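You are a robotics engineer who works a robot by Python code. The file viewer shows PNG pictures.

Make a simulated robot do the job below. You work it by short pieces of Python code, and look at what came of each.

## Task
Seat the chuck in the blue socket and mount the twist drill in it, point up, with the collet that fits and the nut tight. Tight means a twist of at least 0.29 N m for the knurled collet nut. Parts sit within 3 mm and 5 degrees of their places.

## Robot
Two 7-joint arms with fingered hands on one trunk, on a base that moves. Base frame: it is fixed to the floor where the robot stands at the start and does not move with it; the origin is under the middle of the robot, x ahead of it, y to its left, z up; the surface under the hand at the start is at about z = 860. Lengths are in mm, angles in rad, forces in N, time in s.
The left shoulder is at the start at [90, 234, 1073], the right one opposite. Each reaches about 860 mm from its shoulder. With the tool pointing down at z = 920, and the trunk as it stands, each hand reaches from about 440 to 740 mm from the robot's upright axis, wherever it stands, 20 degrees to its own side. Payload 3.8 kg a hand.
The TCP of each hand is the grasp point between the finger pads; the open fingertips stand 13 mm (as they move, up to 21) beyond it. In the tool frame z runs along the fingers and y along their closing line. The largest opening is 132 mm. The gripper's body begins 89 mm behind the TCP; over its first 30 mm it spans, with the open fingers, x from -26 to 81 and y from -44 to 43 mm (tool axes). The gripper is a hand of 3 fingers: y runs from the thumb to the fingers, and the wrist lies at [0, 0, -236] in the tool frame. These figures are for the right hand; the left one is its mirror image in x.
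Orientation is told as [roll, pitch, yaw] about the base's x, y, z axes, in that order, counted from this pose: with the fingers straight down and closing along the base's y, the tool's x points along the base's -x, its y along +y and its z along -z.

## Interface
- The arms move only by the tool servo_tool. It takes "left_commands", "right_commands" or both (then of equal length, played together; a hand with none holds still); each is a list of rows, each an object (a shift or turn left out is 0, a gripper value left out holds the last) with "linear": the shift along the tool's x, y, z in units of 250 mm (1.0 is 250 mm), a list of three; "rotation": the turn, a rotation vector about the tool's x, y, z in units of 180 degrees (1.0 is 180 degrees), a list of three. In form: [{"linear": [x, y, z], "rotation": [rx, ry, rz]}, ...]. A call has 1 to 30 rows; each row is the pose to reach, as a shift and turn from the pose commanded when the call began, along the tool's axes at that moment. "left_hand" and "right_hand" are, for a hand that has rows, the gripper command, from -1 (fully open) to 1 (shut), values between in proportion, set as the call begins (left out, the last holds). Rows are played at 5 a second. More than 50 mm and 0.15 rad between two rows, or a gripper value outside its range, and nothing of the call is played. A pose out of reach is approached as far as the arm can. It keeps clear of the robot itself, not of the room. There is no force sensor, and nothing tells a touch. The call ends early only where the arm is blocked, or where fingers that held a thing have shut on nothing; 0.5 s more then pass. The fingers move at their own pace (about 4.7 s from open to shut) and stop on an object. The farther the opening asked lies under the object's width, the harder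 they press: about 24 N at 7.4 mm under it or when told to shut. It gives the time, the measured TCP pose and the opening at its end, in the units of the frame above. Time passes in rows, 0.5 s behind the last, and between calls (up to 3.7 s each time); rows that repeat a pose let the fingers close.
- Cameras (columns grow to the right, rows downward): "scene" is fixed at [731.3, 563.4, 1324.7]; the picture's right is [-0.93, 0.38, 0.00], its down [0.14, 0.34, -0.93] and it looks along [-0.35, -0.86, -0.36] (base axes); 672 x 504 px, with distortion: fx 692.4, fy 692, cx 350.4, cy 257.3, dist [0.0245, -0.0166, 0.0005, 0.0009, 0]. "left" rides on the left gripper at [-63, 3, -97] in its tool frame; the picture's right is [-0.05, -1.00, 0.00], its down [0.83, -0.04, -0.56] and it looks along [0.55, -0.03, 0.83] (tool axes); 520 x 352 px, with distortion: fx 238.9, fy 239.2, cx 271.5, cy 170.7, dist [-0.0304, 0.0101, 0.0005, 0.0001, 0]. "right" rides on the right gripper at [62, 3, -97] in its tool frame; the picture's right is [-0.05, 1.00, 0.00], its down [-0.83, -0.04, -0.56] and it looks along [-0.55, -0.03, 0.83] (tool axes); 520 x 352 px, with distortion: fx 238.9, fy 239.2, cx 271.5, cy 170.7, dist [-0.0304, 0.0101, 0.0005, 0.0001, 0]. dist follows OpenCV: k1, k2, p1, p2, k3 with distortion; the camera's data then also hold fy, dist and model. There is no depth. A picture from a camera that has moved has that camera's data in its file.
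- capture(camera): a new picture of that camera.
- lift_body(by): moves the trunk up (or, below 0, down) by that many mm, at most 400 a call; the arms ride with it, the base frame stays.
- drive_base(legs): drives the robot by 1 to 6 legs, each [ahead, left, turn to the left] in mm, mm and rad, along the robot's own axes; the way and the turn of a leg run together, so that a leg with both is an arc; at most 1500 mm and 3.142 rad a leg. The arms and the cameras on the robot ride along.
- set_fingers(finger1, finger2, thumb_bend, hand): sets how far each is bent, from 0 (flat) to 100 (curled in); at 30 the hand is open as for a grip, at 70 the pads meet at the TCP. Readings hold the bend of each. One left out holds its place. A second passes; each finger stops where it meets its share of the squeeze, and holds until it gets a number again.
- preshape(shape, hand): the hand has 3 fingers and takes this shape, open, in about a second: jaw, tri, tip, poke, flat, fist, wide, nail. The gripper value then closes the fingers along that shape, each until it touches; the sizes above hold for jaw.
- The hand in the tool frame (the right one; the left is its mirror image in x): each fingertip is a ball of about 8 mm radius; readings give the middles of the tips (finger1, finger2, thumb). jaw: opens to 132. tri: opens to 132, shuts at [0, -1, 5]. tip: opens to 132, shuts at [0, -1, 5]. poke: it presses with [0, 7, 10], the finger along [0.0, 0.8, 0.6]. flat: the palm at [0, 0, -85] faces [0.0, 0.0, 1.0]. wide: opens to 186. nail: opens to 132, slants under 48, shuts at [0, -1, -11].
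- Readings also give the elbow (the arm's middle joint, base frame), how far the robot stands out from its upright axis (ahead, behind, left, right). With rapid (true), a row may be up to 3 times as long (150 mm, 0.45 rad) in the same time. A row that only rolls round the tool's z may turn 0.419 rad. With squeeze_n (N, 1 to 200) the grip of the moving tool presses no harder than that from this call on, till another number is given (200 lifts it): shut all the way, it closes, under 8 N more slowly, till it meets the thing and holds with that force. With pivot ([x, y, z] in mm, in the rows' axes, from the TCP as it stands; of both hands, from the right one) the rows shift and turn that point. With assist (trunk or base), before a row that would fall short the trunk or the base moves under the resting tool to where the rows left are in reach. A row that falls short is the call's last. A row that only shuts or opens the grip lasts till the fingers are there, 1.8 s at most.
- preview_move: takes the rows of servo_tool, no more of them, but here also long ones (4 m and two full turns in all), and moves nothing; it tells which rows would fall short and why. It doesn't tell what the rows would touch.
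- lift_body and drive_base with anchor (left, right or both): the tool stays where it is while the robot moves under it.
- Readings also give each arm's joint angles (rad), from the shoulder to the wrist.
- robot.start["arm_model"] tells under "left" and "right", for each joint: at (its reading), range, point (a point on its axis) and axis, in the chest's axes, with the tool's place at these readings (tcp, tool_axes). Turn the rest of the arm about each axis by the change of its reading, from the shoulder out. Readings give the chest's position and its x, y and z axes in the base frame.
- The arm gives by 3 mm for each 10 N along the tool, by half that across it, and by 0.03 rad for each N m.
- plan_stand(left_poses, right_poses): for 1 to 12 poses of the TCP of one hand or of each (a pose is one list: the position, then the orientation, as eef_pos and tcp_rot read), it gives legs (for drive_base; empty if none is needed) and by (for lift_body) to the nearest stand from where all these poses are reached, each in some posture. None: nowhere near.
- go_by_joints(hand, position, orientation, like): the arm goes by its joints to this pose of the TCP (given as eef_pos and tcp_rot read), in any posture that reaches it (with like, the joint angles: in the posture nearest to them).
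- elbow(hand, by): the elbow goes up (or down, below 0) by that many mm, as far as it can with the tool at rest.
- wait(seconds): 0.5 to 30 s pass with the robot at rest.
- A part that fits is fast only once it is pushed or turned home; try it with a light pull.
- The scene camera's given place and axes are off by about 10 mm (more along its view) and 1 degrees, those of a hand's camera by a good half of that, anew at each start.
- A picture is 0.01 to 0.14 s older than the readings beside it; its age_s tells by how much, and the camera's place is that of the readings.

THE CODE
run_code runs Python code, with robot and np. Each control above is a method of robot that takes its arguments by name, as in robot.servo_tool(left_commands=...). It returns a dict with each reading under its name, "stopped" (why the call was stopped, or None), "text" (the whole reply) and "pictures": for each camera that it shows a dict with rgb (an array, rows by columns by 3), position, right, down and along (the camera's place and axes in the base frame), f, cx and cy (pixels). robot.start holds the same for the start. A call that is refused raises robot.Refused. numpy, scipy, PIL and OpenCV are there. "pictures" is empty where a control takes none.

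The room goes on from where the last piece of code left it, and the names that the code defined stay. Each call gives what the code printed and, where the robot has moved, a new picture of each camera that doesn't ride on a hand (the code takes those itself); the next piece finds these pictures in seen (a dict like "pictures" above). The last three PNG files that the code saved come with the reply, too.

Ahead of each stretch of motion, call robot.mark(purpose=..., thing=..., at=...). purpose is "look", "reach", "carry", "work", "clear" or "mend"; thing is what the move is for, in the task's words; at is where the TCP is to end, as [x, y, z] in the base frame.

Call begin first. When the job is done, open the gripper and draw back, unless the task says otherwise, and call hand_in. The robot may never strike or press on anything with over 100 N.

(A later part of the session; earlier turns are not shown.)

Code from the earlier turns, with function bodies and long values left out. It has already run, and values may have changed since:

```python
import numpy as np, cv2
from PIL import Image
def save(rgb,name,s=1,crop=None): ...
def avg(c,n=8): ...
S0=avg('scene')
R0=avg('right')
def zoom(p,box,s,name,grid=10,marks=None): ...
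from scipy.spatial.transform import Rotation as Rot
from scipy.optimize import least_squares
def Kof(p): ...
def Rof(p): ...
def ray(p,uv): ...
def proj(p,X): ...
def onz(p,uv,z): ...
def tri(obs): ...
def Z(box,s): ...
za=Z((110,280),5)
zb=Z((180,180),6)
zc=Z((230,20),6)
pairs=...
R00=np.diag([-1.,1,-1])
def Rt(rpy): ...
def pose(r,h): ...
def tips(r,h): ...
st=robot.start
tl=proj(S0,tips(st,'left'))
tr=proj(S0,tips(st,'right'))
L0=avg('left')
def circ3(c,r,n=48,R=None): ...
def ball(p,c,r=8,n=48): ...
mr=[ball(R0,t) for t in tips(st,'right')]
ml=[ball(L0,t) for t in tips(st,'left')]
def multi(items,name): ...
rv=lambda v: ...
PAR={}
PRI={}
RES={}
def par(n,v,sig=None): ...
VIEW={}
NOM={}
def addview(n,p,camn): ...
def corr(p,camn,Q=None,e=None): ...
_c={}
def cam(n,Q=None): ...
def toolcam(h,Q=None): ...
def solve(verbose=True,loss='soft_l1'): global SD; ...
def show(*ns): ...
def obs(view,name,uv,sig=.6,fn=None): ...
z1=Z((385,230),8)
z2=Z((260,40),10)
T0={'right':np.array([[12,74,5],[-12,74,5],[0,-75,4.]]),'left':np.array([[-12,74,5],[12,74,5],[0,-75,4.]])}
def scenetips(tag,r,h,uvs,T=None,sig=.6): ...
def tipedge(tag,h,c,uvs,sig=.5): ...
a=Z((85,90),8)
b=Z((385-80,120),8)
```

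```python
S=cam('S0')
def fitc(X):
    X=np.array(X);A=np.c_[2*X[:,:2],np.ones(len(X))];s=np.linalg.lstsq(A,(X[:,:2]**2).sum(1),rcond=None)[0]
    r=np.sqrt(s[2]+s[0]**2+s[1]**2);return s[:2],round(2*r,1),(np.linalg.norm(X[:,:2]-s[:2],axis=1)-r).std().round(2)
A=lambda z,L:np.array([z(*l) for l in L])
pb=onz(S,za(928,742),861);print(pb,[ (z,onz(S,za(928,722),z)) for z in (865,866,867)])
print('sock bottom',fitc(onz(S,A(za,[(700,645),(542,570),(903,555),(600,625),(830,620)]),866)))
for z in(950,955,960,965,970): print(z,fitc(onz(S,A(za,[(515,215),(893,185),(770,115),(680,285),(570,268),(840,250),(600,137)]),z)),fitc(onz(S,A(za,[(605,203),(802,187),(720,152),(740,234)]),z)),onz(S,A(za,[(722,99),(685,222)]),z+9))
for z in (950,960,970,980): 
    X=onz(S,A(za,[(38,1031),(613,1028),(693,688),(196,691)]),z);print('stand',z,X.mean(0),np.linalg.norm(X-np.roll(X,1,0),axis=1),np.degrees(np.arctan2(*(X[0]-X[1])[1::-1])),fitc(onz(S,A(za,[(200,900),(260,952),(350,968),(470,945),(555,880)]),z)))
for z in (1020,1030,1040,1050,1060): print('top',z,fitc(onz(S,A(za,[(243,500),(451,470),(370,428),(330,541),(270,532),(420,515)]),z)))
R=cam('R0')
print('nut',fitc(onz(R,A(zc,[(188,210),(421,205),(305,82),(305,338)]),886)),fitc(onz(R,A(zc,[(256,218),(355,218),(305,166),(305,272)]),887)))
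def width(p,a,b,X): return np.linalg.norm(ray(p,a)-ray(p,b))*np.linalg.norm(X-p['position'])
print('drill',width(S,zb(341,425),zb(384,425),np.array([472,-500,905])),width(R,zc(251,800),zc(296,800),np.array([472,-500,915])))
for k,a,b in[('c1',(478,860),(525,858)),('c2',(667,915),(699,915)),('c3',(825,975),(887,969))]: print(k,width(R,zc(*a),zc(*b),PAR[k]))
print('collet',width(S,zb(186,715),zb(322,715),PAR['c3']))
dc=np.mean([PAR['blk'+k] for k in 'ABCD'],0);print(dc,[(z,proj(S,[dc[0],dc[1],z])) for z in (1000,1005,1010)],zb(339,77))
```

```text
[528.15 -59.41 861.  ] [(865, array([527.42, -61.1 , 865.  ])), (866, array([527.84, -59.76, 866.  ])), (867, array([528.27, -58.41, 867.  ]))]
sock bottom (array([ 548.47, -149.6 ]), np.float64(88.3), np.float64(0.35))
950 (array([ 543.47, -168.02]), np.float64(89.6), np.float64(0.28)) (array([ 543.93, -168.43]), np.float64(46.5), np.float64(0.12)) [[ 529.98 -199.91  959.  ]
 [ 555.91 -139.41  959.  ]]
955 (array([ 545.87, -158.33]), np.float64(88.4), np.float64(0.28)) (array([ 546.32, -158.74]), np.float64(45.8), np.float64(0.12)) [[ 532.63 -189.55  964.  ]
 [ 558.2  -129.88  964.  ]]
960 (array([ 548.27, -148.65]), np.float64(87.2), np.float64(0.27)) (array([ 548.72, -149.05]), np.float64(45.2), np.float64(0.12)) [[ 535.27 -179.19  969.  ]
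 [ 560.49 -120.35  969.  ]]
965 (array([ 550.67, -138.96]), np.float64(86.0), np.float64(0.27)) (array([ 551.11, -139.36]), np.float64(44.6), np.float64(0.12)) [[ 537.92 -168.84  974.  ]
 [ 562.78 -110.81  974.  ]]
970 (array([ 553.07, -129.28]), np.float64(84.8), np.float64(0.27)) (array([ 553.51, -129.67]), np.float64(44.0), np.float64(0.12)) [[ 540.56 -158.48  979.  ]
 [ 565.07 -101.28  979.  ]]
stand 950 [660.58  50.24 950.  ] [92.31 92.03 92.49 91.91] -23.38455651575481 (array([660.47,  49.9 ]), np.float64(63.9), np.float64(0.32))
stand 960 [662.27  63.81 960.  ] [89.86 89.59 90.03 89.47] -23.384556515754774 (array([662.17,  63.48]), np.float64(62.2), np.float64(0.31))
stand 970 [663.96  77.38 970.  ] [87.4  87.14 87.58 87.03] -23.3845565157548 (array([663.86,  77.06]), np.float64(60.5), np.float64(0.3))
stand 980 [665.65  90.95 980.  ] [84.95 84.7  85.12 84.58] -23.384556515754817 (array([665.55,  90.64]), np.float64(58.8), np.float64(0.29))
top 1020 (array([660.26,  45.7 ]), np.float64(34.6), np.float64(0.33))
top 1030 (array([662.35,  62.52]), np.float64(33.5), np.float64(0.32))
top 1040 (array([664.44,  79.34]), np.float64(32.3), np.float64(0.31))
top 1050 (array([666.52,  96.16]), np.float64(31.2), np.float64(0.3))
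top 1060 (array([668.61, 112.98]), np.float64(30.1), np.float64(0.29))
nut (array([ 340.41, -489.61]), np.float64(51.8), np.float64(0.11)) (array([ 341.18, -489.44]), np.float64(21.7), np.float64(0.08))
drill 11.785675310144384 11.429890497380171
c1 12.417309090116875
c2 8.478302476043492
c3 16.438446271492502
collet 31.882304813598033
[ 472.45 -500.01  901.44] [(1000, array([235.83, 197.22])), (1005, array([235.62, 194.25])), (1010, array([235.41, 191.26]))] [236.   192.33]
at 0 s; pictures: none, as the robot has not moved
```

```python
yb=np.radians(-23.3)
Lp=[[661,58,1005,0,0,yb],[661,58,1120,0,0,yb],[548,-149,1120,0,0,yb+np.pi/2],[548,-149,1010,0,0,yb+np.pi/2]]
Rp=[[497,-443,905,0,0,0],[340,-490,885,0,0,0],[548,-149,1100,0,0,0],[548,-149,1030,0,0,0],[472,-500,990,0,0,0],[548,-149,1180,0,0,0]]
for kw in [dict(left_poses=Lp),dict(right_poses=Rp),dict(left_poses=Lp,right_poses=Rp),dict(right_poses=Rp[:-1])]:
    print(robot.plan_stand(**kw)['text'])
AM=st['arm_model']
def fk(h,q):
    m=AM[h];R=np.eye(3);t=np.zeros(3);pts=[]
    for i in range(7):
        a=np.array(m['axis'][i]);a=a/np.linalg.norm(a);p=np.array(m['point'][i]);pts.append(R@p+t)
        Ri=rv(a*(q[i]-m['at'][i]));t=t+R@(p-Ri@p);R=R@Ri
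    return R@np.array(m['tcp'])+t,R@np.array(m['tool_axes']).T,np.array(pts)
def chest(r): return np.array(r['chest position']),np.array(r['chest axes']).T
def ik(h,p,R,ch,q0=None,w=1.):
    m=AM[h];lo,hi=np.array(m['range']).T;q0=np.clip(m['at'] if q0 is None else q0,lo+1e-3,hi-1e-3)
    def f(q):
        t,Rr,_=fk(h,q);return np.r_[ch[0]+ch[1]@t-p,300*Rot.from_matrix(ch[1]@Rr@R.T).as_rotvec(),w*(q-q0)]
    s=least_squares(f,q0,bounds=(lo,hi));return s.x,np.linalg.norm(s.fun[:6]).round(1),ch[0]+ch[1]@fk(h,s.x)[2][3]
ch=chest(st)
for h in('left','right'):
    t,R,_=fk(h,st[h+'_joint angles']);print(ch[0]+ch[1]@t,(ch[1]@R).ravel(),ch[0]+_@ch[1].T)
for h,Ps in(('left',Lp),('right',Rp)):
    for p in Ps: print(h,p[:3],*ik(h,np.array(p[:3]),Rt(p[3:]),ch))
```

```text
legs: [[150.0, -150.0, 0.0]]
by: 0.0
legs: [[75.0, 0.0, 0.0]]
by: 100.0
legs: [[225.0, 0.0, 0.0]]
by: 100.0
legs: [[75.0, 0.0, 0.0]]
by: 0.0
[370.76 -26.03 987.11] [-1. -0. -0. -0.  1. -0.  0. -0. -1.] [[  60.9   173.   1054.89]
 [  90.13  232.8  1073.07]
 [ 185.02  247.2  1084.81]
 [ 409.31  253.39 1123.36]
 [ 416.28  161.   1160.08]
 [ 371.01  -25.83 1223.47]
 [ 370.95  -25.88 1168.45]]
[ 354.07 -508.81 1138.84] [-1.  0.  0.  0.  1. -0. -0. -0. -1.] [[  60.9  -174.8  1054.89]
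 [  88.03 -233.   1080.29]
 [ 174.55 -228.47 1123.29]
 [ 371.67 -244.34 1236.08]
 [ 383.95 -327.64 1289.45]
 [ 353.87 -508.47 1375.15]
 [ 353.93 -508.53 1320.22]]
left [661, 58, 1005] [ 2.31  0.41 -1.2   0.4  -1.59  1.85 -1.47] 0.1 [ 396.51  171.88 1160.05]
left [661, 58, 1120] [ 2.53  0.37 -1.46  0.19 -1.34  1.93 -1.58] 29.4 [ 368.33  146.46 1218.58]
left [548, -149, 1120] [ 2.66  0.04 -1.42  0.19 -1.19  1.92  0.38] 27.8 [ 313.02   44.31 1220.02]
left [548, -149, 1010] [ 2.43  0.05 -1.15  0.4  -1.52  1.84  0.5 ] 0.1 [ 348.5    58.82 1165.79]
right [497, -443, 905] [2.15 0.15 1.67 1.66 1.52 1.74 0.22] 0.0 [ 405.4  -162.99 1090.27]
right [340, -490, 885] [ 2.1   0.26  1.68  2.1   1.48  1.7  -0.35] 0.0 [ 412.2  -202.56 1081.72]
right [548, -149, 1100] [ 2.67 -0.21  1.75  1.28  1.31  2.01  1.  ] 0.0 [ 308.04  -29.65 1203.74]
right [548, -149, 1030] [ 2.46 -0.33  1.59  1.45  1.47  2.01  0.92] 0.0 [ 316.22  -10.56 1137.8 ]
right [472, -500, 990] [2.25 0.36 1.57 1.52 1.39 1.84 0.13] 0.0 [ 406.06 -220.43 1143.3 ]
right [548, -149, 1180] [2.87 0.   2.02 0.97 1.09 2.01 1.2 ] 0.0 [ 292.91  -76.54 1278.15]
at 0 s; pictures: scene
```

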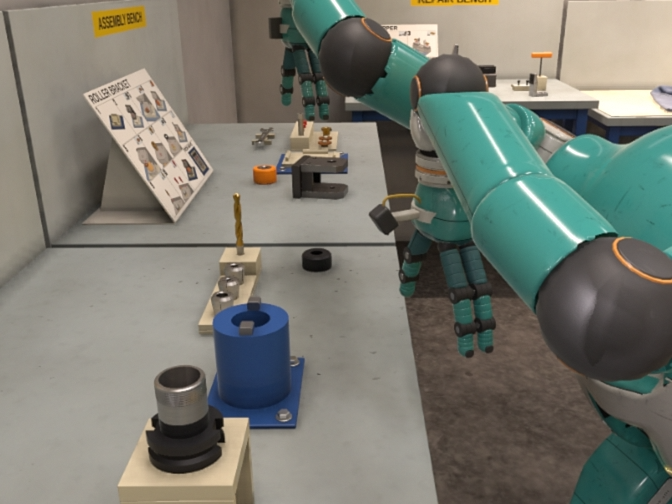

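```python
U=np.array([np.cos(yb),np.sin(yb),0]);V=np.array([-np.sin(yb),np.cos(yb),0]);EZ=np.array([0,0,1.])
Rz=lambda a:rv([0,0,a])
def chat(u,v,hd,lift): return (u*U+v*V+Rz(hd)@np.array([44,0,1064+lift]),Rz(hd)@ch[1])
for lift in(100,):
  for (u,v,hd) in [(60,60,-.4),(100,60,-.4),(140,60,-.4),(100,20,-.4),(100,100,-.4),(120,100,-.55)]:
    c=chat(u,v,hd,lift);print('---',u,v,hd,lift)
    for h,Ps in(('left',Lp),('right',Rp)):
        for p in Ps: print(h,p[:3],*ik(h,np.array(p[:3]),Rt(p[3:]),c))
```

```text
--- 60 60 -0.4 100
left [661, 58, 1005] [ 1.75  1.27 -0.96  1.75 -1.49  1.75 -0.68] 0.0 [ 554.5   331.71 1184.89]
left [661, 58, 1120] [ 1.95  1.23 -0.86  1.61 -1.4   2.01 -0.69] 0.0 [ 558.33  306.87 1226.09]
left [548, -149, 1120] [ 2.21  0.72 -1.06  1.47 -1.37  1.9   1.3 ] 0.0 [ 556.78  132.28 1255.19]
left [548, -149, 1010] [ 1.99  0.71 -1.09  1.61 -1.53  1.78  1.34] 0.0 [ 569.92  142.84 1184.9 ]
right [497, -443, 905] [ 2.09 -0.23  1.78  1.57  1.69  1.6   0.27] 0.0 [ 388.49 -164.44 1135.74]
right [340, -490, 885] [ 2.   -0.16  1.81  2.    1.75  1.62 -0.26] 0.0 [ 388.85 -195.16 1112.05]
right [548, -149, 1100] [ 2.97 -0.4   2.5   1.31  1.14  1.64  1.04] 18.1 [ 299.47  -30.76 1315.79]
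right [548, -149, 1030] [ 2.88 -0.4   2.57  1.34  1.16  1.52  1.  ] 33.2 [ 314.07  -38.3  1298.1 ]
right [472, -500, 990] [ 2.18 -0.05  1.7   1.51  1.57  1.73  0.16] 0.0 [ 395.23 -214.73 1180.2 ]
right [548, -149, 1180] [ 2.97 -0.4   2.25  1.21  1.22  1.87  1.04] 5.6 [ 297.06  -32.61 1322.6 ]
--- 100 60 -0.4 100
left [661, 58, 1005] [ 1.71  1.36 -0.93  1.92 -1.45  1.74 -0.59] 0.0 [ 579.79  340.99 1188.78]
left [661, 58, 1120] [ 1.9   1.3  -0.8   1.77 -1.33  2.01 -0.58] 0.0 [ 586.6   315.69 1224.04]
left [548, -149, 1120] [ 2.22  0.77 -1.07  1.64 -1.3   1.87  1.43] 0.0 [ 595.23  130.49 1261.03]
left [548, -149, 1010] [ 1.98  0.74 -1.08  1.78 -1.5   1.77  1.47] 0.0 [ 608.72  137.36 1185.2 ]
right [497, -443, 905] [ 2.09 -0.32  1.77  1.76  1.7   1.63  0.17] 0.0 [ 418.76 -154.71 1128.4 ]
right [340, -490, 885] [ 1.98 -0.18  1.81  2.15  1.76  1.65 -0.38] 0.0 [ 423.42 -203.36 1104.5 ]
right [548, -149, 1100] [ 2.97 -0.4   2.5   1.31  1.14  1.71  1.03] 49.5 [ 336.17  -46.63 1315.92]
right [548, -149, 1030] [ 2.92 -0.4   2.57  1.41  1.17  1.58  0.96] 62.2 [ 345.08  -50.71 1304.9 ]
right [472, -500, 990] [ 2.17 -0.12  1.67  1.7   1.57  1.75  0.04] 0.0 [ 431.  -208.7 1172.8]
right [548, -149, 1180] [ 2.97 -0.4   2.22  1.2   1.23  1.96  1.03] 36.0 [ 333.44  -48.55 1323.36]
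--- 140 60 -0.4 100
left [661, 58, 1005] [ 1.68  1.44 -0.91  2.08 -1.4   1.7  -0.5 ] 0.0 [ 603.19  348.05 1196.96]
left [661, 58, 1120] [ 1.85  1.37 -0.72  1.93 -1.25  2.01 -0.48] 0.0 [ 614.11  321.18 1222.26]
left [548, -149, 1120] [ 2.24  0.8  -1.07  1.79 -1.22  1.83  1.56] 0.0 [ 631.18  125.16 1270.61]
left [548, -149, 1010] [ 1.98  0.76 -1.08  1.92 -1.46  1.76  1.61] 0.0 [ 646.33  127.36 1188.14]
right [497, -443, 905] [ 2.08 -0.39  1.75  1.93  1.71  1.65  0.07] 0.0 [ 447.82 -148.8  1120.7 ]
right [340, -490, 885] [ 1.96 -0.2   1.81  2.29  1.78  1.68 -0.5 ] 0.0 [ 458.08 -216.43 1096.37]
right [548, -149, 1100] [ 2.97 -0.4   2.49  1.32  1.13  1.77  1.02] 81.1 [ 372.89  -62.48 1316.  ]
right [548, -149, 1030] [ 2.96 -0.4   2.57  1.5   1.17  1.63  0.89] 90.6 [ 374.34  -62.28 1313.06]
right [472, -500, 990] [ 2.16 -0.18  1.65  1.88  1.55  1.77 -0.08] 0.0 [ 465.77 -207.28 1165.67]
right [548, -149, 1180] [ 2.97 -0.4   2.21  1.21  1.22  2.01  1.02] 67.3 [ 370.11  -64.4  1323.52]
--- 100 20 -0.4 100
left [661, 58, 1005] [ 1.68  1.46 -0.94  1.91 -1.43  1.7  -0.7 ] 0.0 [ 547.65  331.55 1199.3 ]
left [661, 58, 1120] [ 1.86  1.4  -0.79  1.76 -1.33  2.   -0.69] 0.0 [ 557.54  306.67 1226.34]
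left [548, -149, 1120] [ 2.18  0.88 -1.05  1.72 -1.28  1.88  1.4 ] 0.0 [ 585.69  130.98 1258.27]
left [548, -149, 1010] [ 1.94  0.86 -1.06  1.86 -1.48  1.77  1.44] 0.0 [ 597.66  139.35 1184.56]
right [497, -443, 905] [ 2.15 -0.4   1.82  1.76  1.68  1.6   0.25] 0.0 [ 394.89 -162.02 1136.93]
right [340, -490, 885] [ 2.   -0.32  1.79  2.21  1.77  1.66 -0.3 ] 0.0 [ 399.42 -197.7  1100.55]
right [548, -149, 1100] [ 2.97 -0.4   2.57  1.16  1.12  1.71  1.2 ] 48.3 [ 320.79  -82.64 1314.09]
right [548, -149, 1030] [ 2.86 -0.4   2.57  1.19  1.16  1.63  1.14] 69.3 [ 338.19  -92.83 1294.07]
right [472, -500, 990] [ 2.18 -0.22  1.66  1.74  1.58  1.77  0.11] 0.0 [ 410.87 -213.21 1167.89]
right [548, -149, 1180] [ 2.97 -0.4   2.27  1.05  1.26  1.96  1.2 ] 34.4 [ 318.2   -85.08 1322.08]
--- 100 100 -0.4 100
left [661, 58, 1005] [ 1.74  1.25 -0.93  1.92 -1.47  1.77 -0.48] 0.0 [ 609.68  346.34 1180.78]
left [661, 58, 1120] [ 1.94  1.21 -0.82  1.78 -1.33  2.01 -0.48] 0.0 [ 613.01  321.91 1224.09]
left [548, -149, 1120] [ 2.25  0.65 -1.08  1.54 -1.32  1.86  1.45] 0.0 [ 600.21  130.4  1263.39]
left [548, -149, 1010] [ 2.02  0.63 -1.1   1.68 -1.52  1.77  1.5 ] 0.0 [ 615.14  136.3  1186.96]
right [497, -443, 905] [ 2.07 -0.22  1.78  1.73  1.69  1.62  0.09] 0.0 [ 441.44 -149.39 1131.  ]
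right [340, -490, 885] [ 1.97 -0.05  1.82  2.08  1.75  1.63 -0.44] 0.0 [ 441.74 -209.09 1109.38]
right [548, -149, 1100] [ 2.97 -0.4   2.44  1.46  1.15  1.69  0.87] 45.6 [ 351.52  -10.47 1317.6 ]
right [548, -149, 1030] [ 2.96 -0.4   2.57  1.59  1.17  1.52  0.8 ] 49.7 [ 353.55   -9.79 1312.93]
right [472, -500, 990] [ 2.16 -0.01  1.69  1.65  1.56  1.73 -0.02] 0.0 [ 447.77 -205.92 1178.06]
right [548, -149, 1180] [ 2.97 -0.4   2.18  1.35  1.19  1.94  0.87] 32.5 [ 348.68  -11.96 1324.54]
--- 120 100 -0.55 100
left [661, 58, 1005] [ 1.69  1.57 -0.96  2.14 -1.36  1.64 -0.42] 0.0 [ 629.08  354.26 1215.84]
left [661, 58, 1120] [ 1.84  1.5  -0.75  1.98 -1.19  1.96 -0.39] 0.0 [ 637.9   329.88 1233.93]
left [548, -149, 1120] [ 2.22  0.87 -1.08  1.78 -1.23  1.84  1.62] 0.0 [ 649.18  118.16 1267.92]
left [548, -149, 1010] [ 1.96  0.83 -1.07  1.91 -1.46  1.76  1.67] 0.0 [ 664.    120.34 1187.78]
right [497, -443, 905] [ 2.1  -0.36  1.76  1.67  1.71  1.63  0.15] 0.0 [ 422.2  -153.77 1129.15]
right [340, -490, 885] [ 2.   -0.23  1.79  2.04  1.76  1.64 -0.38] 0.0 [ 422.28 -202.9  1106.89]
right [548, -149, 1100] [ 2.97 -0.4   2.54  1.2   1.12  1.74  1.  ] 66.6 [ 358.97  -49.64 1314.67]
right [548, -149, 1030] [ 2.9  -0.4   2.57  1.3   1.16  1.65  0.9 ] 84.0 [ 369.16  -57.36 1301.84]
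right [472, -500, 990] [ 2.19 -0.16  1.68  1.6   1.58  1.75  0.05] 0.0 [ 428.84 -208.8  1174.  ]
right [548, -149, 1180] [ 2.97 -0.4   2.24  1.09  1.25  2.01  1.  ] 52.2 [ 355.84  -51.52 1322.88]
at 0 s; pictures: none, as the robot has not moved
```

```python
ALL=[[661,58,1005],[661,58,1125],[548,-149,1140],[548,-149,1010],[497,-443,905],[340,-490,885],[472,-500,950],[472,-500,1020]]
def ikm(h,p,R,c,q0=None):
    m=AM[h];lo,hi=np.array(m['range']).T;q0=np.clip(m['at'] if q0 is None else q0,lo+1e-3,hi-1e-3)
    def f(q):
        t,Rr,_=fk(h,q);mg=np.minimum(q-lo,hi-q);return np.r_[c[0]+c[1]@t-p,300*Rot.from_matrix(c[1]@Rr@R.T).as_rotvec(),.3*(q-q0),10*np.maximum(0,.3-mg)]
    s=least_squares(f,q0,bounds=(lo,hi),ftol=1e-4,max_nfev=40);q=s.x
    return q,np.linalg.norm(s.fun[:6]).round(1),c[0]+c[1]@fk(h,q)[2][3],np.minimum(q-lo,hi-q).min()
def segd(a,b,c,d):
    t=np.linspace(0,1,40)[:,None];return np.linalg.norm((a+t*(b-a))[:,None]-(c+t*(d-c))[None],axis=2).min()
import time;t0=time.time()
for hd in(0,-.2,-.4):
 for u in(80,130,180):
  for v in(-180,-120,-60,0):
    c=chat(u,v,hd,100);o=[ikm('left',np.array(p),Rt([0,0,0]),c) for p in ALL]
    el=o[3][2];sh=c[0]+c[1]@[37,234,30];T=np.array([548,-149,1040.])
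    print(hd,u,v,'err',max(x[1] for x in o),'margins',np.array([x[3] for x in o]),'sight',round(min(segd(S['position'],T,sh,el),segd(S['position'],T,el,T+[0,0,206]))))
print(time.time()-t0)
```

```text
0 80 -180 err 30.2 margins [0.3  0.3  0.3  0.3  0.1  0.16 0.03 0.07] sight 165
0 80 -120 err 55.9 margins [0.3  0.3  0.3  0.3  0.01 0.   0.   0.  ] sight 155
0 80 -60 err 85.3 margins [0.3 0.3 0.3 0.3 0.  0.  0.  0. ] sight 145
0 80 0 err 118.7 margins [0.3 0.3 0.3 0.3 0.  0.  0.  0. ] sight 136
0 130 -180 err 0.3 margins [0.3  0.3  0.3  0.3  0.37 0.24 0.14 0.14] sight 153
0 130 -120 err 25.0 margins [0.3  0.3  0.3  0.3  0.12 0.   0.   0.  ] sight 136
0 130 -60 err 57.0 margins [0.3 0.3 0.3 0.3 0.  0.  0.  0. ] sight 118
0 130 0 err 93.9 margins [0.3 0.3 0.3 0.3 0.  0.  0.  0. ] sight 101
0 180 -180 err 0.0 margins [0.3  0.3  0.3  0.3  0.44 0.27 0.31 0.34] sight 137
0 180 -120 err 0.3 margins [0.3  0.3  0.3  0.3  0.29 0.07 0.06 0.07] sight 110
0 180 -60 err 32.3 margins [0.3  0.3  0.3  0.3  0.03 0.   0.   0.  ] sight 81
0 180 0 err 77.4 margins [0.3 0.3 0.3 0.3 0.  0.  0.  0. ] sight 62
-0.2 80 -180 err 0.0 margins [0.3  0.3  0.3  0.3  0.45 0.41 0.33 0.33] sight 153
-0.2 80 -120 err 23.6 margins [0.3  0.3  0.3  0.3  0.31 0.2  0.11 0.15] sight 137
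-0.2 80 -60 err 53.6 margins [0.3  0.3  0.3  0.3  0.09 0.   0.04 0.08] sight 119
-0.2 80 0 err 85.9 margins [0.3  0.3  0.3  0.3  0.02 0.   0.   0.02] sight 102
-0.2 130 -180 err 0.0 margins [0.3  0.3  0.3  0.3  0.42 0.44 0.38 0.35] sight 138
-0.2 130 -120 err 0.1 margins [0.3  0.3  0.3  0.3  0.44 0.26 0.25 0.26] sight 112
-0.2 130 -60 err 25.2 margins [0.3  0.3  0.3  0.3  0.23 0.   0.   0.04] sight 83
-0.2 130 0 err 59.2 margins [0.3 0.3 0.3 0.3 0.  0.  0.  0. ] sight 62
-0.2 180 -180 err 0.0 margins [0.38 0.29 0.3  0.3  0.4  0.43 0.39 0.31] sight 119
-0.2 180 -120 err 0.0 margins [0.34 0.3  0.3  0.3  0.42 0.28 0.37 0.41] sight 79
-0.2 180 -60 err 0.5 margins [0.31 0.3  0.3  0.3  0.35 0.06 0.09 0.08] sight 50
-0.2 180 0 err 36.5 margins [0.3  0.3  0.3  0.3  0.06 0.   0.   0.  ] sight 44
-0.4 80 -180 err 0.0 margins [0.41 0.28 0.3  0.3  0.41 0.42 0.41 0.31] sight 144
-0.4 80 -120 err 0.0 margins [0.38 0.29 0.3  0.3  0.43 0.46 0.42 0.33] sight 119
-0.4 80 -60 err 19.3 margins [0.36 0.3  0.3  0.3  0.48 0.25 0.17 0.16] sight 89
-0.4 80 0 err 52.8 margins [0.3  0.3  0.3  0.3  0.17 0.   0.13 0.16] sight 67
-0.4 130 -180 err 0.0 margins [0.49 0.2  0.3  0.32 0.39 0.4  0.35 0.3 ] sight 130
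-0.4 130 -120 err 0.0 margins [0.45 0.23 0.3  0.3  0.4  0.43 0.41 0.34] sight 88
-0.4 130 -60 err 0.0 margins [0.39 0.27 0.3  0.3  0.43 0.29 0.33 0.35] sight 56
-0.4 130 0 err 27.3 margins [0.38 0.3  0.3  0.3  0.32 0.   0.08 0.13] sight 43
-0.4 180 -180 err 0.0 margins [0.53 0.3  0.29 0.21 0.36 0.38 0.33 0.3 ] sight 105
-0.4 180 -120 err 0.1 margins [0.5  0.15 0.3  0.21 0.39 0.42 0.35 0.3 ] sight 56
-0.4 180 -60 err 0.0 margins [0.38 0.21 0.3  0.25 0.41 0.29 0.38 0.33] sight 42
-0.4 180 0 err 3.6 margins [0.31 0.28 0.3  0.3  0.41 0.04 0.08 0.09] sight 44
10.237398624420166
at 0 s; pictures: none, as the robot has not moved
```

```python
robot.mark(purpose='reach',thing='chuck',at=[407,-315,1088])
r=robot.lift_body(by=100);print(r['text'])
if r['left_eef_pos'][2]>1060:
    r=robot.drive_base(legs=[[48,-217,-0.2]]);print(r['text'])
L1=avg('left');R1=avg('right');S1=avg('scene');r1=r
save(L1['rgb'],'a.png',2);save(R1['rgb'],'b.png',2)
```

```text
t: 1.8
left_eef_pos: [372.4, -24.1, 1085.8]
left_tcp_rot: [0.001, 0.003, -0.002]
left_finger_gap: 131.9
left_shape: jaw
left_bend: [30.0, 30.0, 30.0]
left_fingertips: [[-12.1, 73.9, 4.1], [11.6, 73.3, 5.7], [0.1, -75.6, 4.4]]
left_joint angles: [1.862, 0.572, -1.023, 1.758, -1.361, 1.817, 0.056]
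left_elbow: [359.3, 264.2, 1243.9]
right_eef_pos: [357.5, -508.1, 1236.1]
right_tcp_rot: [-0.001, 0.005, 0.001]
right_finger_gap: 131.7
right_shape: jaw
right_bend: [30.0, 30.0, 30.0]
right_fingertips: [[12.2, 73.2, 5.4], [-12.7, 73.9, 4.6], [-0.2, -74.4, 4.2]]
right_joint angles: [2.19, 0.421, 1.415, 1.443, 1.157, 2.007, 0.002]
right_elbow: [327.1, -245.1, 1338.3]
trunk travel left (down, up): [-465.0, 16.0]
robot x, y, heading: [-2.5, -2.3, -0.001]
stands out: [459.0, 280.0, 324.0, 593.0]
chest position: [-0.5, -0.0, 1168.9]
chest axes: [[0.9795, 0.0001, -0.2016], [-0.0001, 1.0, 0.0001], [0.2016, -0.0001, 0.9795]]
t: 4.9
left_eef_pos: [385.1, -317.3, 1088.3]
left_tcp_rot: [0.001, -0.004, -0.198]
left_finger_gap: 131.9
left_shape: jaw
left_bend: [30.0, 30.0, 30.0]
left_fingertips: [[-12.1, 73.9, 4.1], [11.6, 73.3, 5.7], [0.1, -75.6, 4.4]]
left_joint angles: [1.864, 0.572, -1.021, 1.758, -1.361, 1.819, 0.056]
left_elbow: [432.0, -31.8, 1245.9]
right_eef_pos: [274.7, -787.8, 1239.5]
right_tcp_rot: [0.001, -0.001, -0.198]
right_finger_gap: 131.7
right_shape: jaw
right_bend: [30.0, 30.0, 30.0]
right_fingertips: [[12.2, 73.2, 5.4], [-12.7, 73.9, 4.6], [-0.2, -74.4, 4.2]]
right_joint angles: [2.194, 0.422, 1.414, 1.447, 1.155, 2.007, -0.002]
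right_elbow: [300.9, -526.7, 1338.0]
trunk travel left (down, up): [-465.0, 17.0]
robot x, y, heading: [18.6, -221.3, -0.2]
stands out: [458.0, 280.0, 325.0, 593.0]
chest position: [23.0, -219.2, 1169.9]
chest axes: [[0.9606, -0.1928, -0.1999], [0.1968, 0.9805, -0.0001], [0.1961, -0.0392, 0.9798]]
at 5 s; pictures: scene, a.png, b.png
```

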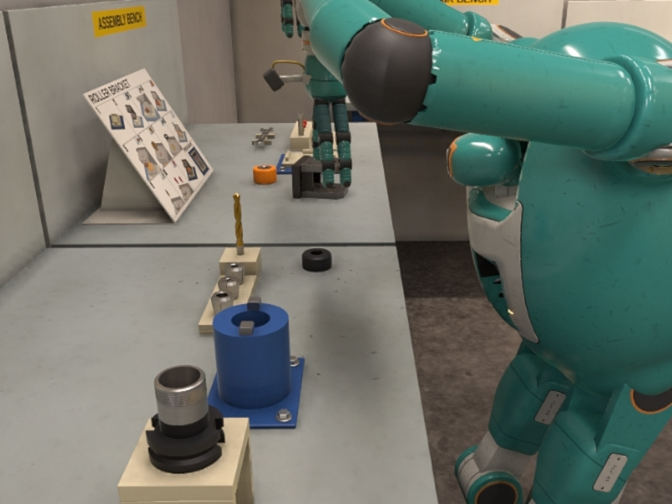

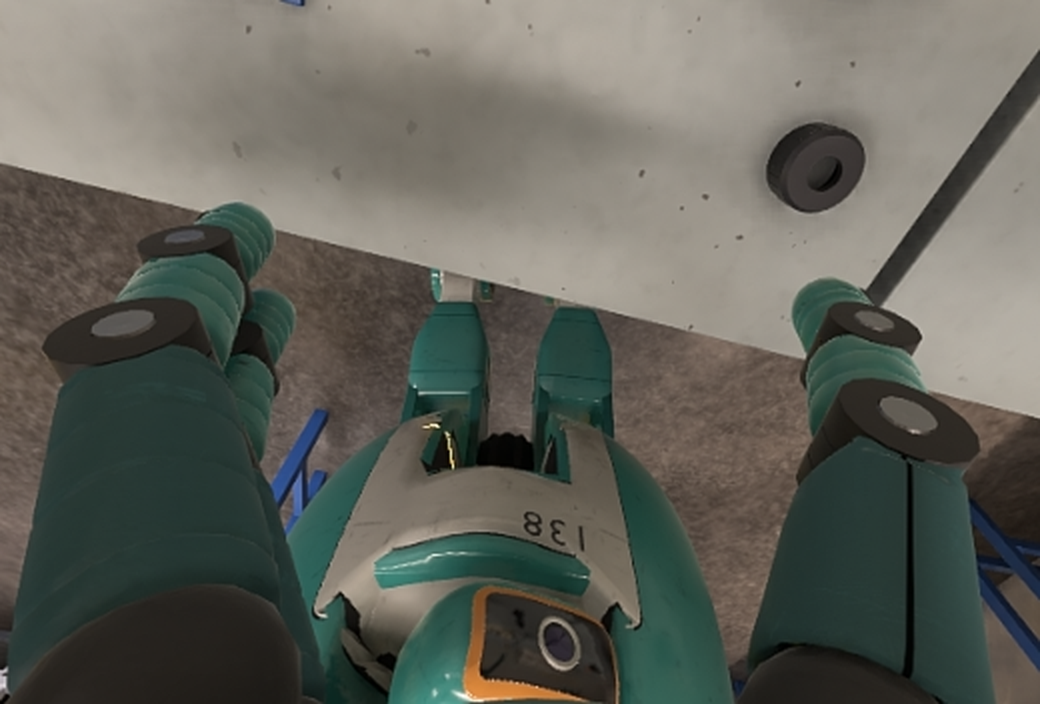

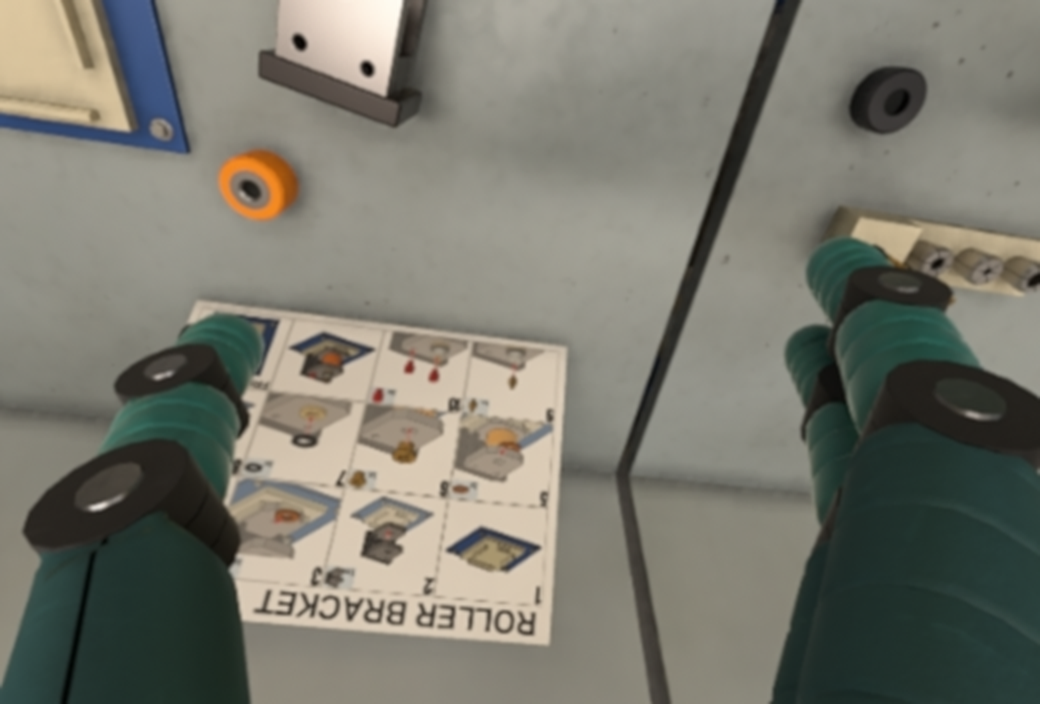

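```python
c=chest(r)
for p in ALL: print(p,*ikm('left',np.array(p),Rt([0,0,0]),c,r['left_joint angles']))
def poses(r,p,h='left'):
    q,R=pose(r,h);c=chest(r);t,Rf,_=fk(h,r[h+'_joint angles']);Rc=Rof(p)@NOM[h][1].T
    e=lambda R:Rot.from_matrix(R@R00).as_euler('xyz')*1e3
    print('eef',q,e(R),'| fk',c[0]+c[1]@t,e(c[1]@Rf),'| cam',p['position']-Rc@NOM[h][0],e(Rc))
poses(st,L0);poses(r,L1);poses(st,R0,'right');poses(r,R1,'right')
addview('L1',L1,'left');addview('R1',R1,'right')
zoom(S1,(300,130,370,200),12,'a.png',marks=[ball(S,t) for t in tips(r,'left')])
zoom(L1,(300,0,450,150),7,'b.png',marks=[proj(cam('L1'),[PAR[k] for k in('nut','spot1','spot2')])])
zoom(R1,(400,0,520,160),7,'c.png',marks=[proj(cam('R1'),[PAR[k] for k in('nut','spot1','spot2','blkA','blkB','c1','c2','c3')])])
```

```text
[661, 58, 1005] [ 1.54  1.18 -1.12  1.14 -1.53  1.68 -1.07] 0.0 [ 387.08  173.45 1208.47] 0.32960889813780603
[661, 58, 1125] [ 2.04  1.18 -1.68  0.95 -1.19  1.71 -1.19] 0.0 [ 378.39  140.83 1309.21] 0.2971733915210395
[548, -149, 1140] [ 2.08  1.05 -1.44  1.48 -1.16  1.71 -0.48] 0.0 [ 389.66   99.22 1323.84] 0.29845401189781984
[548, -149, 1010] [ 1.61  0.99 -1.09  1.64 -1.5   1.71 -0.36] 0.0 [ 415.51  115.74 1203.9 ] 0.29994560746146726
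[497, -443, 905] [ 1.76  0.09 -1.28  0.84 -1.63  1.52 -0.28] 0.0 [ 387.68 -165.16 1158.56] 0.48814221590701257
[340, -490, 885] [ 1.76 -0.02 -1.34  1.19 -1.66  1.49  0.19] 0.0 [ 366.97 -193.28 1147.35] 0.3772473070696583
[472, -500, 950] [ 1.99 -0.14 -1.51  0.44 -1.28  1.5  -0.4 ] 0.1 [ 329.28 -237.39 1199.2 ] 0.25781263076504135
[472, -500, 1020] [ 2.12 -0.15 -1.5   0.33 -1.19  1.61 -0.46] 0.2 [ 314.64 -246.5  1232.98] 0.24965133272507292
eef [371.  -25.4 989.2] [-1. -1.  1.] | fk [370.76 -26.03 987.11] [-0.96  1.13  0.8 ] | cam [370.9  -24.36 987.34] [-1. -1.  1.]
eef [ 385.1 -317.3 1088.3] [   1.   -4. -198.] | fk [ 384.2  -317.12 1087.16] [   0.25   -1.22 -200.25] | cam [ 384.21 -318.19 1087.94] [   0.96   -2.47 -199.77]
eef [ 354.5 -507.1 1138.1] [ 2.  1. -1.] | fk [ 354.07 -508.81 1138.84] [-1.62 -0.87 -0.51] | cam [ 354.4  -507.27 1140.43] [ 2.  1. -1.]
eef [ 274.7 -787.8 1239.5] [   1.   -1. -198.] | fk [ 273.59 -787.28 1238.62] [  -0.82   -1.05 -199.24] | cam [ 273.77 -787.85 1240.95] [   1.42   -0.81 -200.11]
at 5 s; pictures: a.png, b.png, c.png
```

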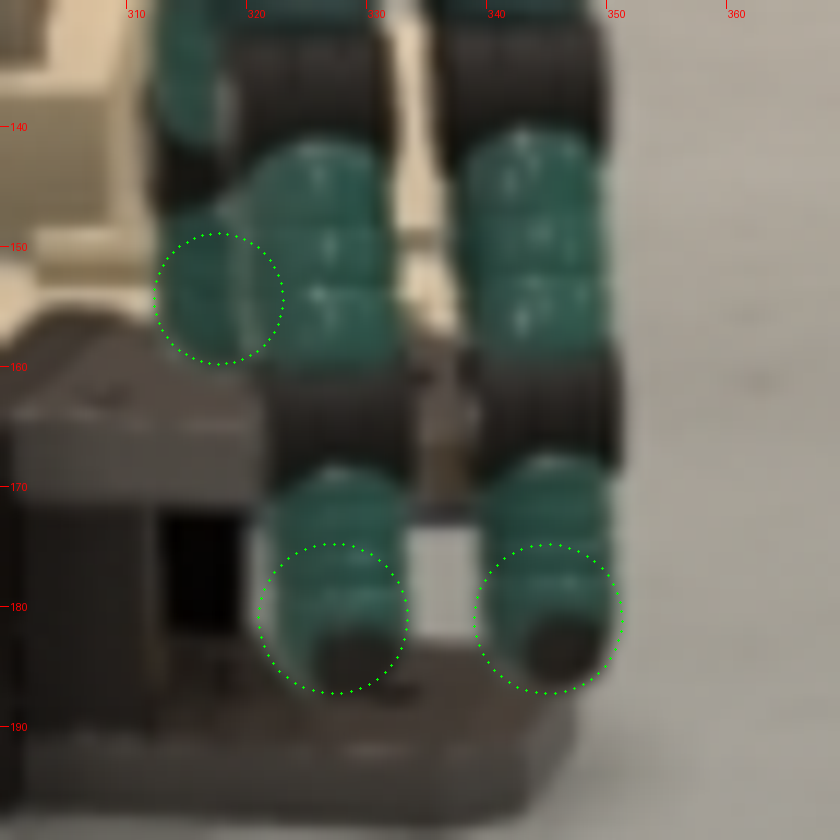

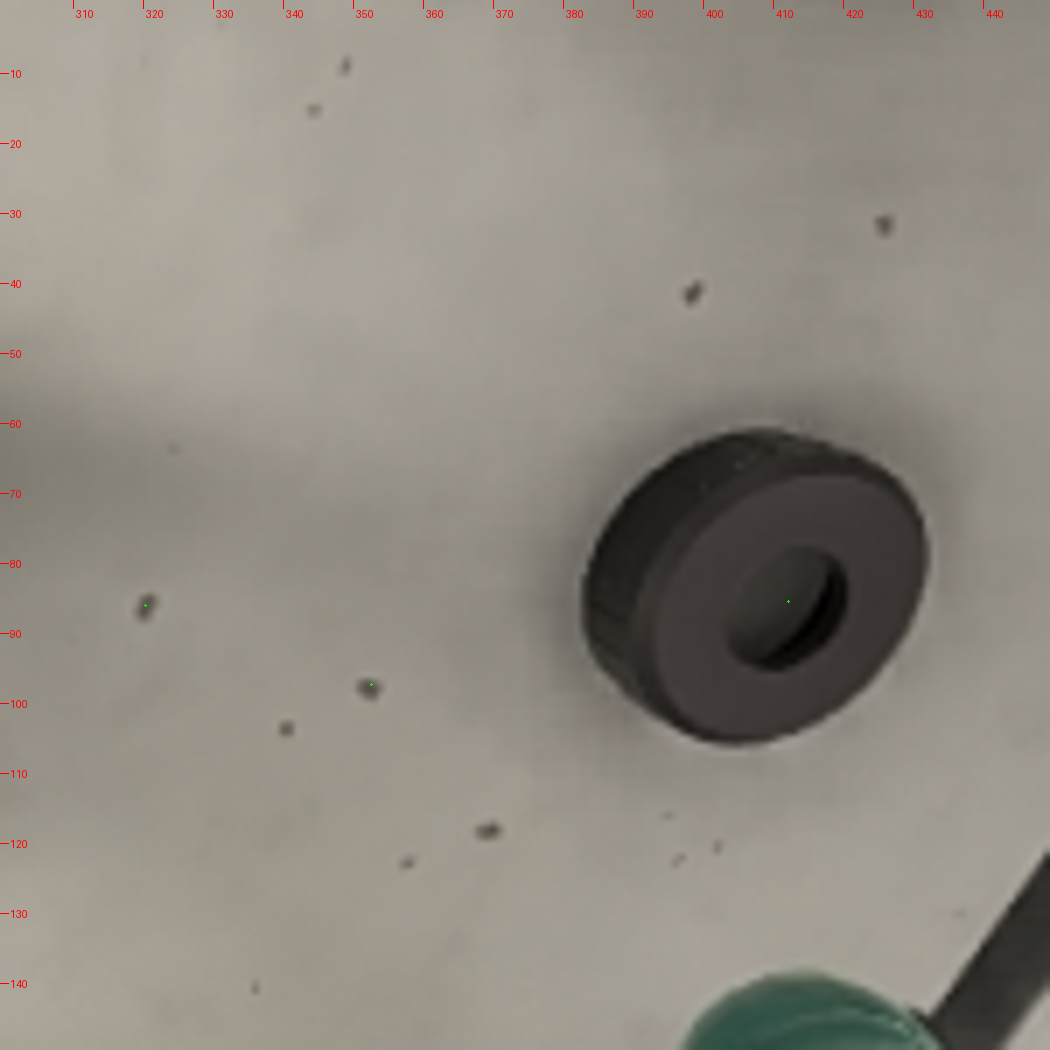

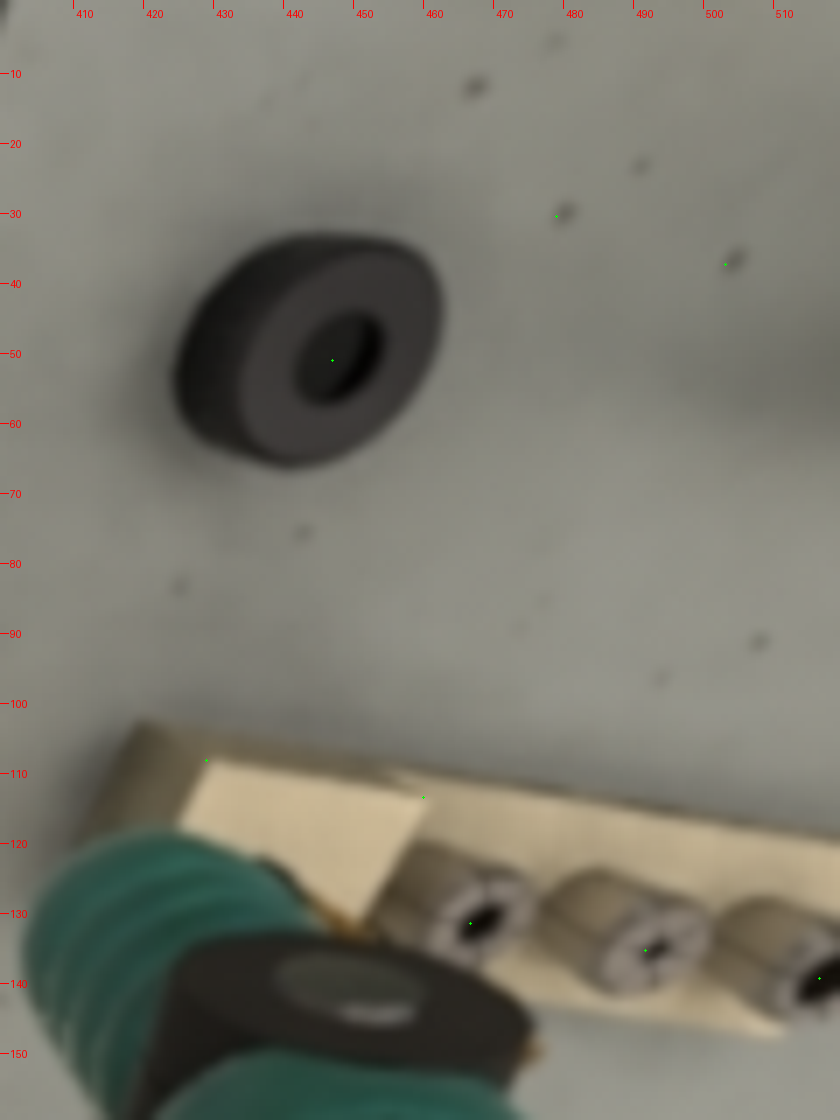

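```python
z=Z((300,0),7)
obs('L1','nut',z(786,608),.4);obs('L1','spot1',z(369,688),.3);obs('L1','spot2',z(146,607),.3)
for k,a,b in[('spot4',z(693,292),zc(358,414)),('spot5',z(884,225),zc(234,448)),('spot6',z(286,729),zc(660,87))]:
    par(k,onz(cam('L1'),a,861));obs('L1',k,a,.3);obs('R0',k,b,.4)
z=Z((400,0),7)
for k,a in[('nut',(339,358)),('spot1',(564,213)),('spot2',(734,261)),('spot4',(303,533)),('spot5',(180,586)),('spot6',(640,166)),('blkA',(210,758)),('blkB',(432,798)),('c1',(481,923)),('c2',(655,950))]: obs('R1',k,z(*a),.5)
z=Z((300,130),12);scenetips('l1',r1,'left',[z(339,620),z(548,612),None],T0['left'])
solve(False)
def best(r,p=None):
    q,R=pose(r,'left');c=chest(r);t,Rf,_=fk('left',r['left_joint angles']);Ps=[q,c[0]+c[1]@t];Rs=[R,c[1]@Rf]
    if p is not None:
        Rc=Rof(p)@NOM['left'][1].T;Ps.append(p['position']-Rc@NOM['left'][0]);Rs.append(Rc)
    return np.mean(Ps,0),Rot.from_matrix(Rs).mean().as_matrix()
CMD=list(best(r1,L1))
from scipy.spatial.transform import Slerp
def Ry(yaw,tilt=0): return Rz(yaw)@R00@rv([0,tilt,0])
def torows(PS):
    p0,R0_=CMD
    return [{'linear':list(map(float,R0_.T@(np.array(p)-p0)/250)),'rotation':list(map(float,Rot.from_matrix(R0_.T@R).as_rotvec()/np.pi))} for p,R in PS]
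def seg(a,b,step=35,astep=.13,n=None):
    pa,Ra=a;pb,Rb=b;pa=np.array(pa,float);pb=np.array(pb,float);w=Rot.from_matrix(Ra.T@Rb).as_rotvec()
    n=n or max(1,int(np.ceil(max(np.linalg.norm(pb-pa)/step,np.linalg.norm(w)/astep)-1e-6)))
    return [(pa+(pb-pa)*i/n,Ra@rv(w*i/n)) for i in range(1,n+1)]
def eul(R): return Rot.from_matrix(R@R00).as_euler('xyz')
def play(PS,gap=None,**kw):
    global r
    if gap is not None: kw['left_hand']=float(np.clip(1-gap/66,-1,1))
    r=robot.servo_tool(left_commands=torows(PS),**kw)
    CMD[0],CMD[1]=np.array(PS[-1][0],float),PS[-1][1]
    b=best(r,robot.capture(camera='left')['pictures']['left'])
    print('t',r['t'],'stopped',r['stopped'],'| cmd',CMD[0],'| meas-cmd',b[0]-CMD[0],'rot mrad',1e3*Rot.from_matrix(b[1]@CMD[1].T).as_rotvec(),'| gap',r['left_finger_gap'],'| q',r['left_joint angles'])
    if r['stopped']: print(r['text'])
    return r
def prev(PS): print(robot.preview_move(left_commands=torows(PS))['text'])
prev([([548,-149,1090],Ry(yb)),([661,58,1085],Ry(yb)),([661,58,1010],Ry(yb)),([661,58,1130],Ry(yb)),([548,-149,1130],Ry(yb+np.pi/2)),([548,-149,1010],Ry(yb+np.pi/2))])
robot.mark(purpose='reach',thing='chuck',at=[661,58,1085])
r2=play(seg(CMD,([548,-149,1090],Ry(yb)),40));L2=avg('left');S2=avg('scene')
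if not r2['stopped']:
    r3=play(seg(CMD,([661,58,1085],Ry(yb)),40),gap=90);L3=avg('left');S3=avg('scene')
save(L2['rgb'],'a.png',2);save(L3['rgb'],'b.png',2);print(r['text'])
```

```text
every row is in reach
left fingertips at the last pose, as now bent (base frame): [[485.0, -109.0, 1004.0], [476.0, -132.0, 1004.0], [617.0, -179.0, 1005.0]]
t 6.6 stopped None | cmd [ 548. -149. 1090.] | meas-cmd [-0.99 -1.33 -2.16] rot mrad [-3.74  3.31  0.12] | gap 131.9 | q [1.772, 1.007, -1.096, 1.567, -1.382, 1.806, -0.792]
t 8.4 stopped None | cmd [ 661.   58. 1085.] | meas-cmd [-1.06 -0.1  -2.78] rot mrad [-4.26  4.59  0.7 ] | gap 87.7 | q [1.693, 1.175, -1.112, 1.038, -1.52, 1.829, -1.52]
t: 8.4
left_eef_pos: [660.4, 58.0, 1082.7]
left_tcp_rot: [-0.006, 0.002, -0.407]
left_finger_gap: 87.7
left_shape: jaw
left_bend: [43.0, 43.0, 44.0]
left_fingertips: [[-12.1, 52.6, 6.1], [11.8, 53.4, 6.2], [0.4, -52.8, 3.9]]
left_joint angles: [1.693, 1.175, -1.112, 1.038, -1.52, 1.829, -1.52]
left_elbow: [391.9, 157.9, 1244.6]
right_eef_pos: [272.6, -787.3, 1238.9]
right_tcp_rot: [0.001, -0.001, -0.198]
right_finger_gap: 131.7
right_shape: jaw
right_bend: [30.0, 30.0, 30.0]
right_fingertips: [[12.2, 73.2, 5.4], [-12.7, 73.9, 4.6], [-0.2, -74.4, 4.2]]
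right_joint angles: [2.197, 0.424, 1.412, 1.447, 1.154, 2.009, -0.003]
right_elbow: [300.9, -526.7, 1338.0]
left joints allow a turn about the tool's z of: [1.396, -4.538]
trunk travel left (down, up): [-465.0, 17.0]
robot x, y, heading: [18.6, -221.4, -0.2]
stands out: [656.0, 280.0, 507.0, 593.0]
chest position: [23.1, -221.2, 1170.1]
chest axes: [[0.96, -0.1927, -0.2031], [0.1968, 0.9804, 0.0002], [0.1991, -0.0401, 0.9792]]
at 8 s; pictures: scene, a.png, b.png
```

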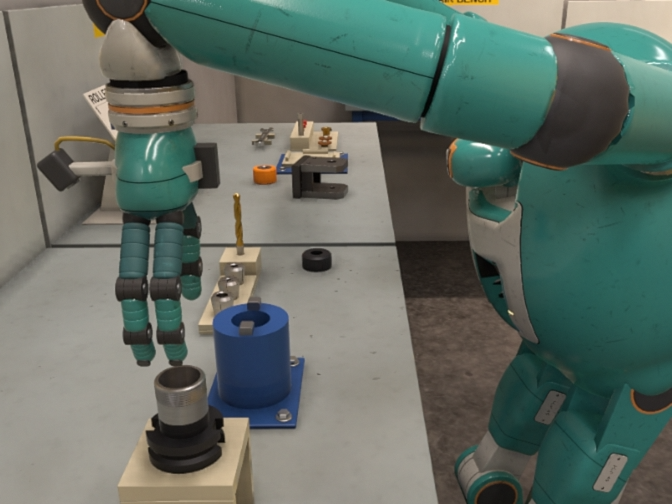

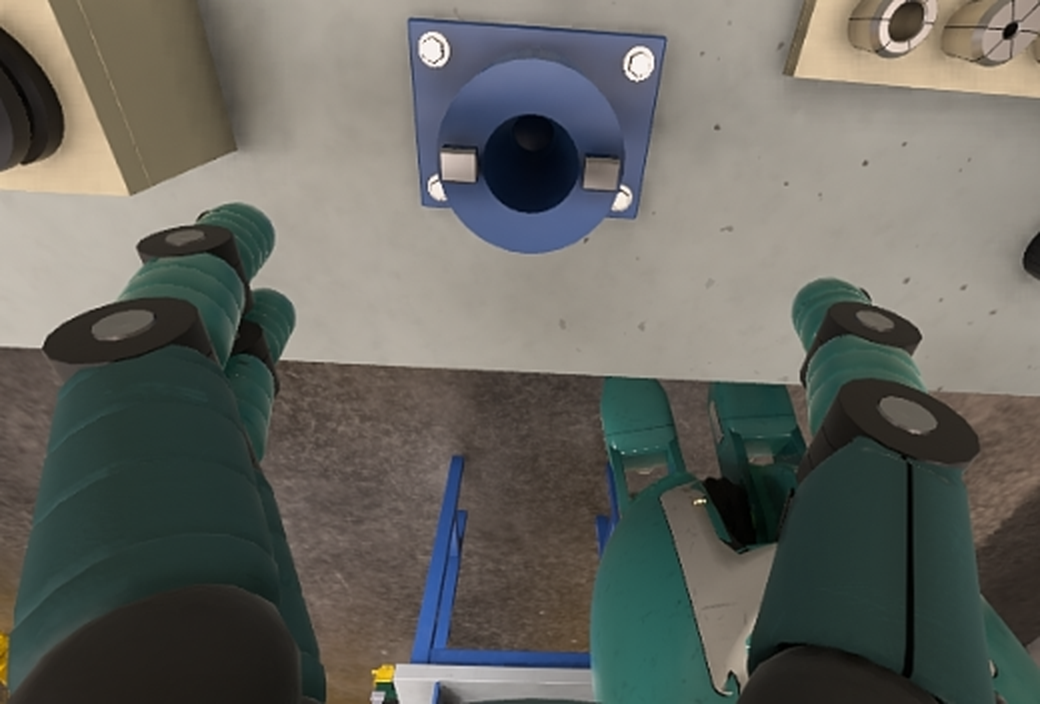

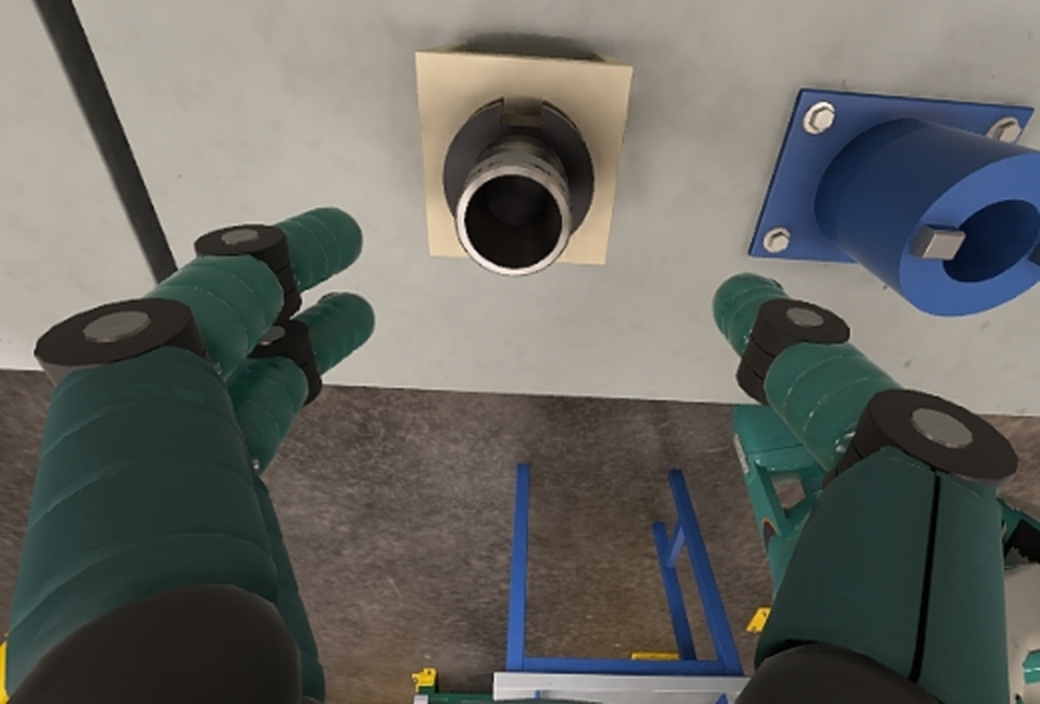

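```python
def fixview(p,r):
    b=best(r,p);o=dict(p);o['position']=b[0]+b[1]@NOM['left'][0];o['right'],o['down'],o['along']=(b[1]@NOM['left'][1]).T;return o
def addL(n,p,r): addview(n,fixview(p,r),'left');PRI['v_'+n]=(np.zeros(6),np.array([.5,.5,.5,1.2,1.2,1.2]))
addL('L1',L1,r1);addL('L2',L2,r2);addL('L3',L3,r3)
zoom(L2,(195,0,345,135),8,'a.png',marks=[proj(cam('L2'),circ3([548.4,-149,960],x)) for x in(22.5,44)])
zoom(L3,(195,15,330,145),8,'b.png',marks=[proj(cam('L3'),circ3([662.3,62.5,1030],16.75))])
zoom(L3,(365,30,520,165),7,'c.png',marks=[proj(cam('L3'),circ3([548.4,-149,960],x)) for x in(22.5,44)])
```

```text
at 8 s; pictures: a.png, b.png, c.png
```

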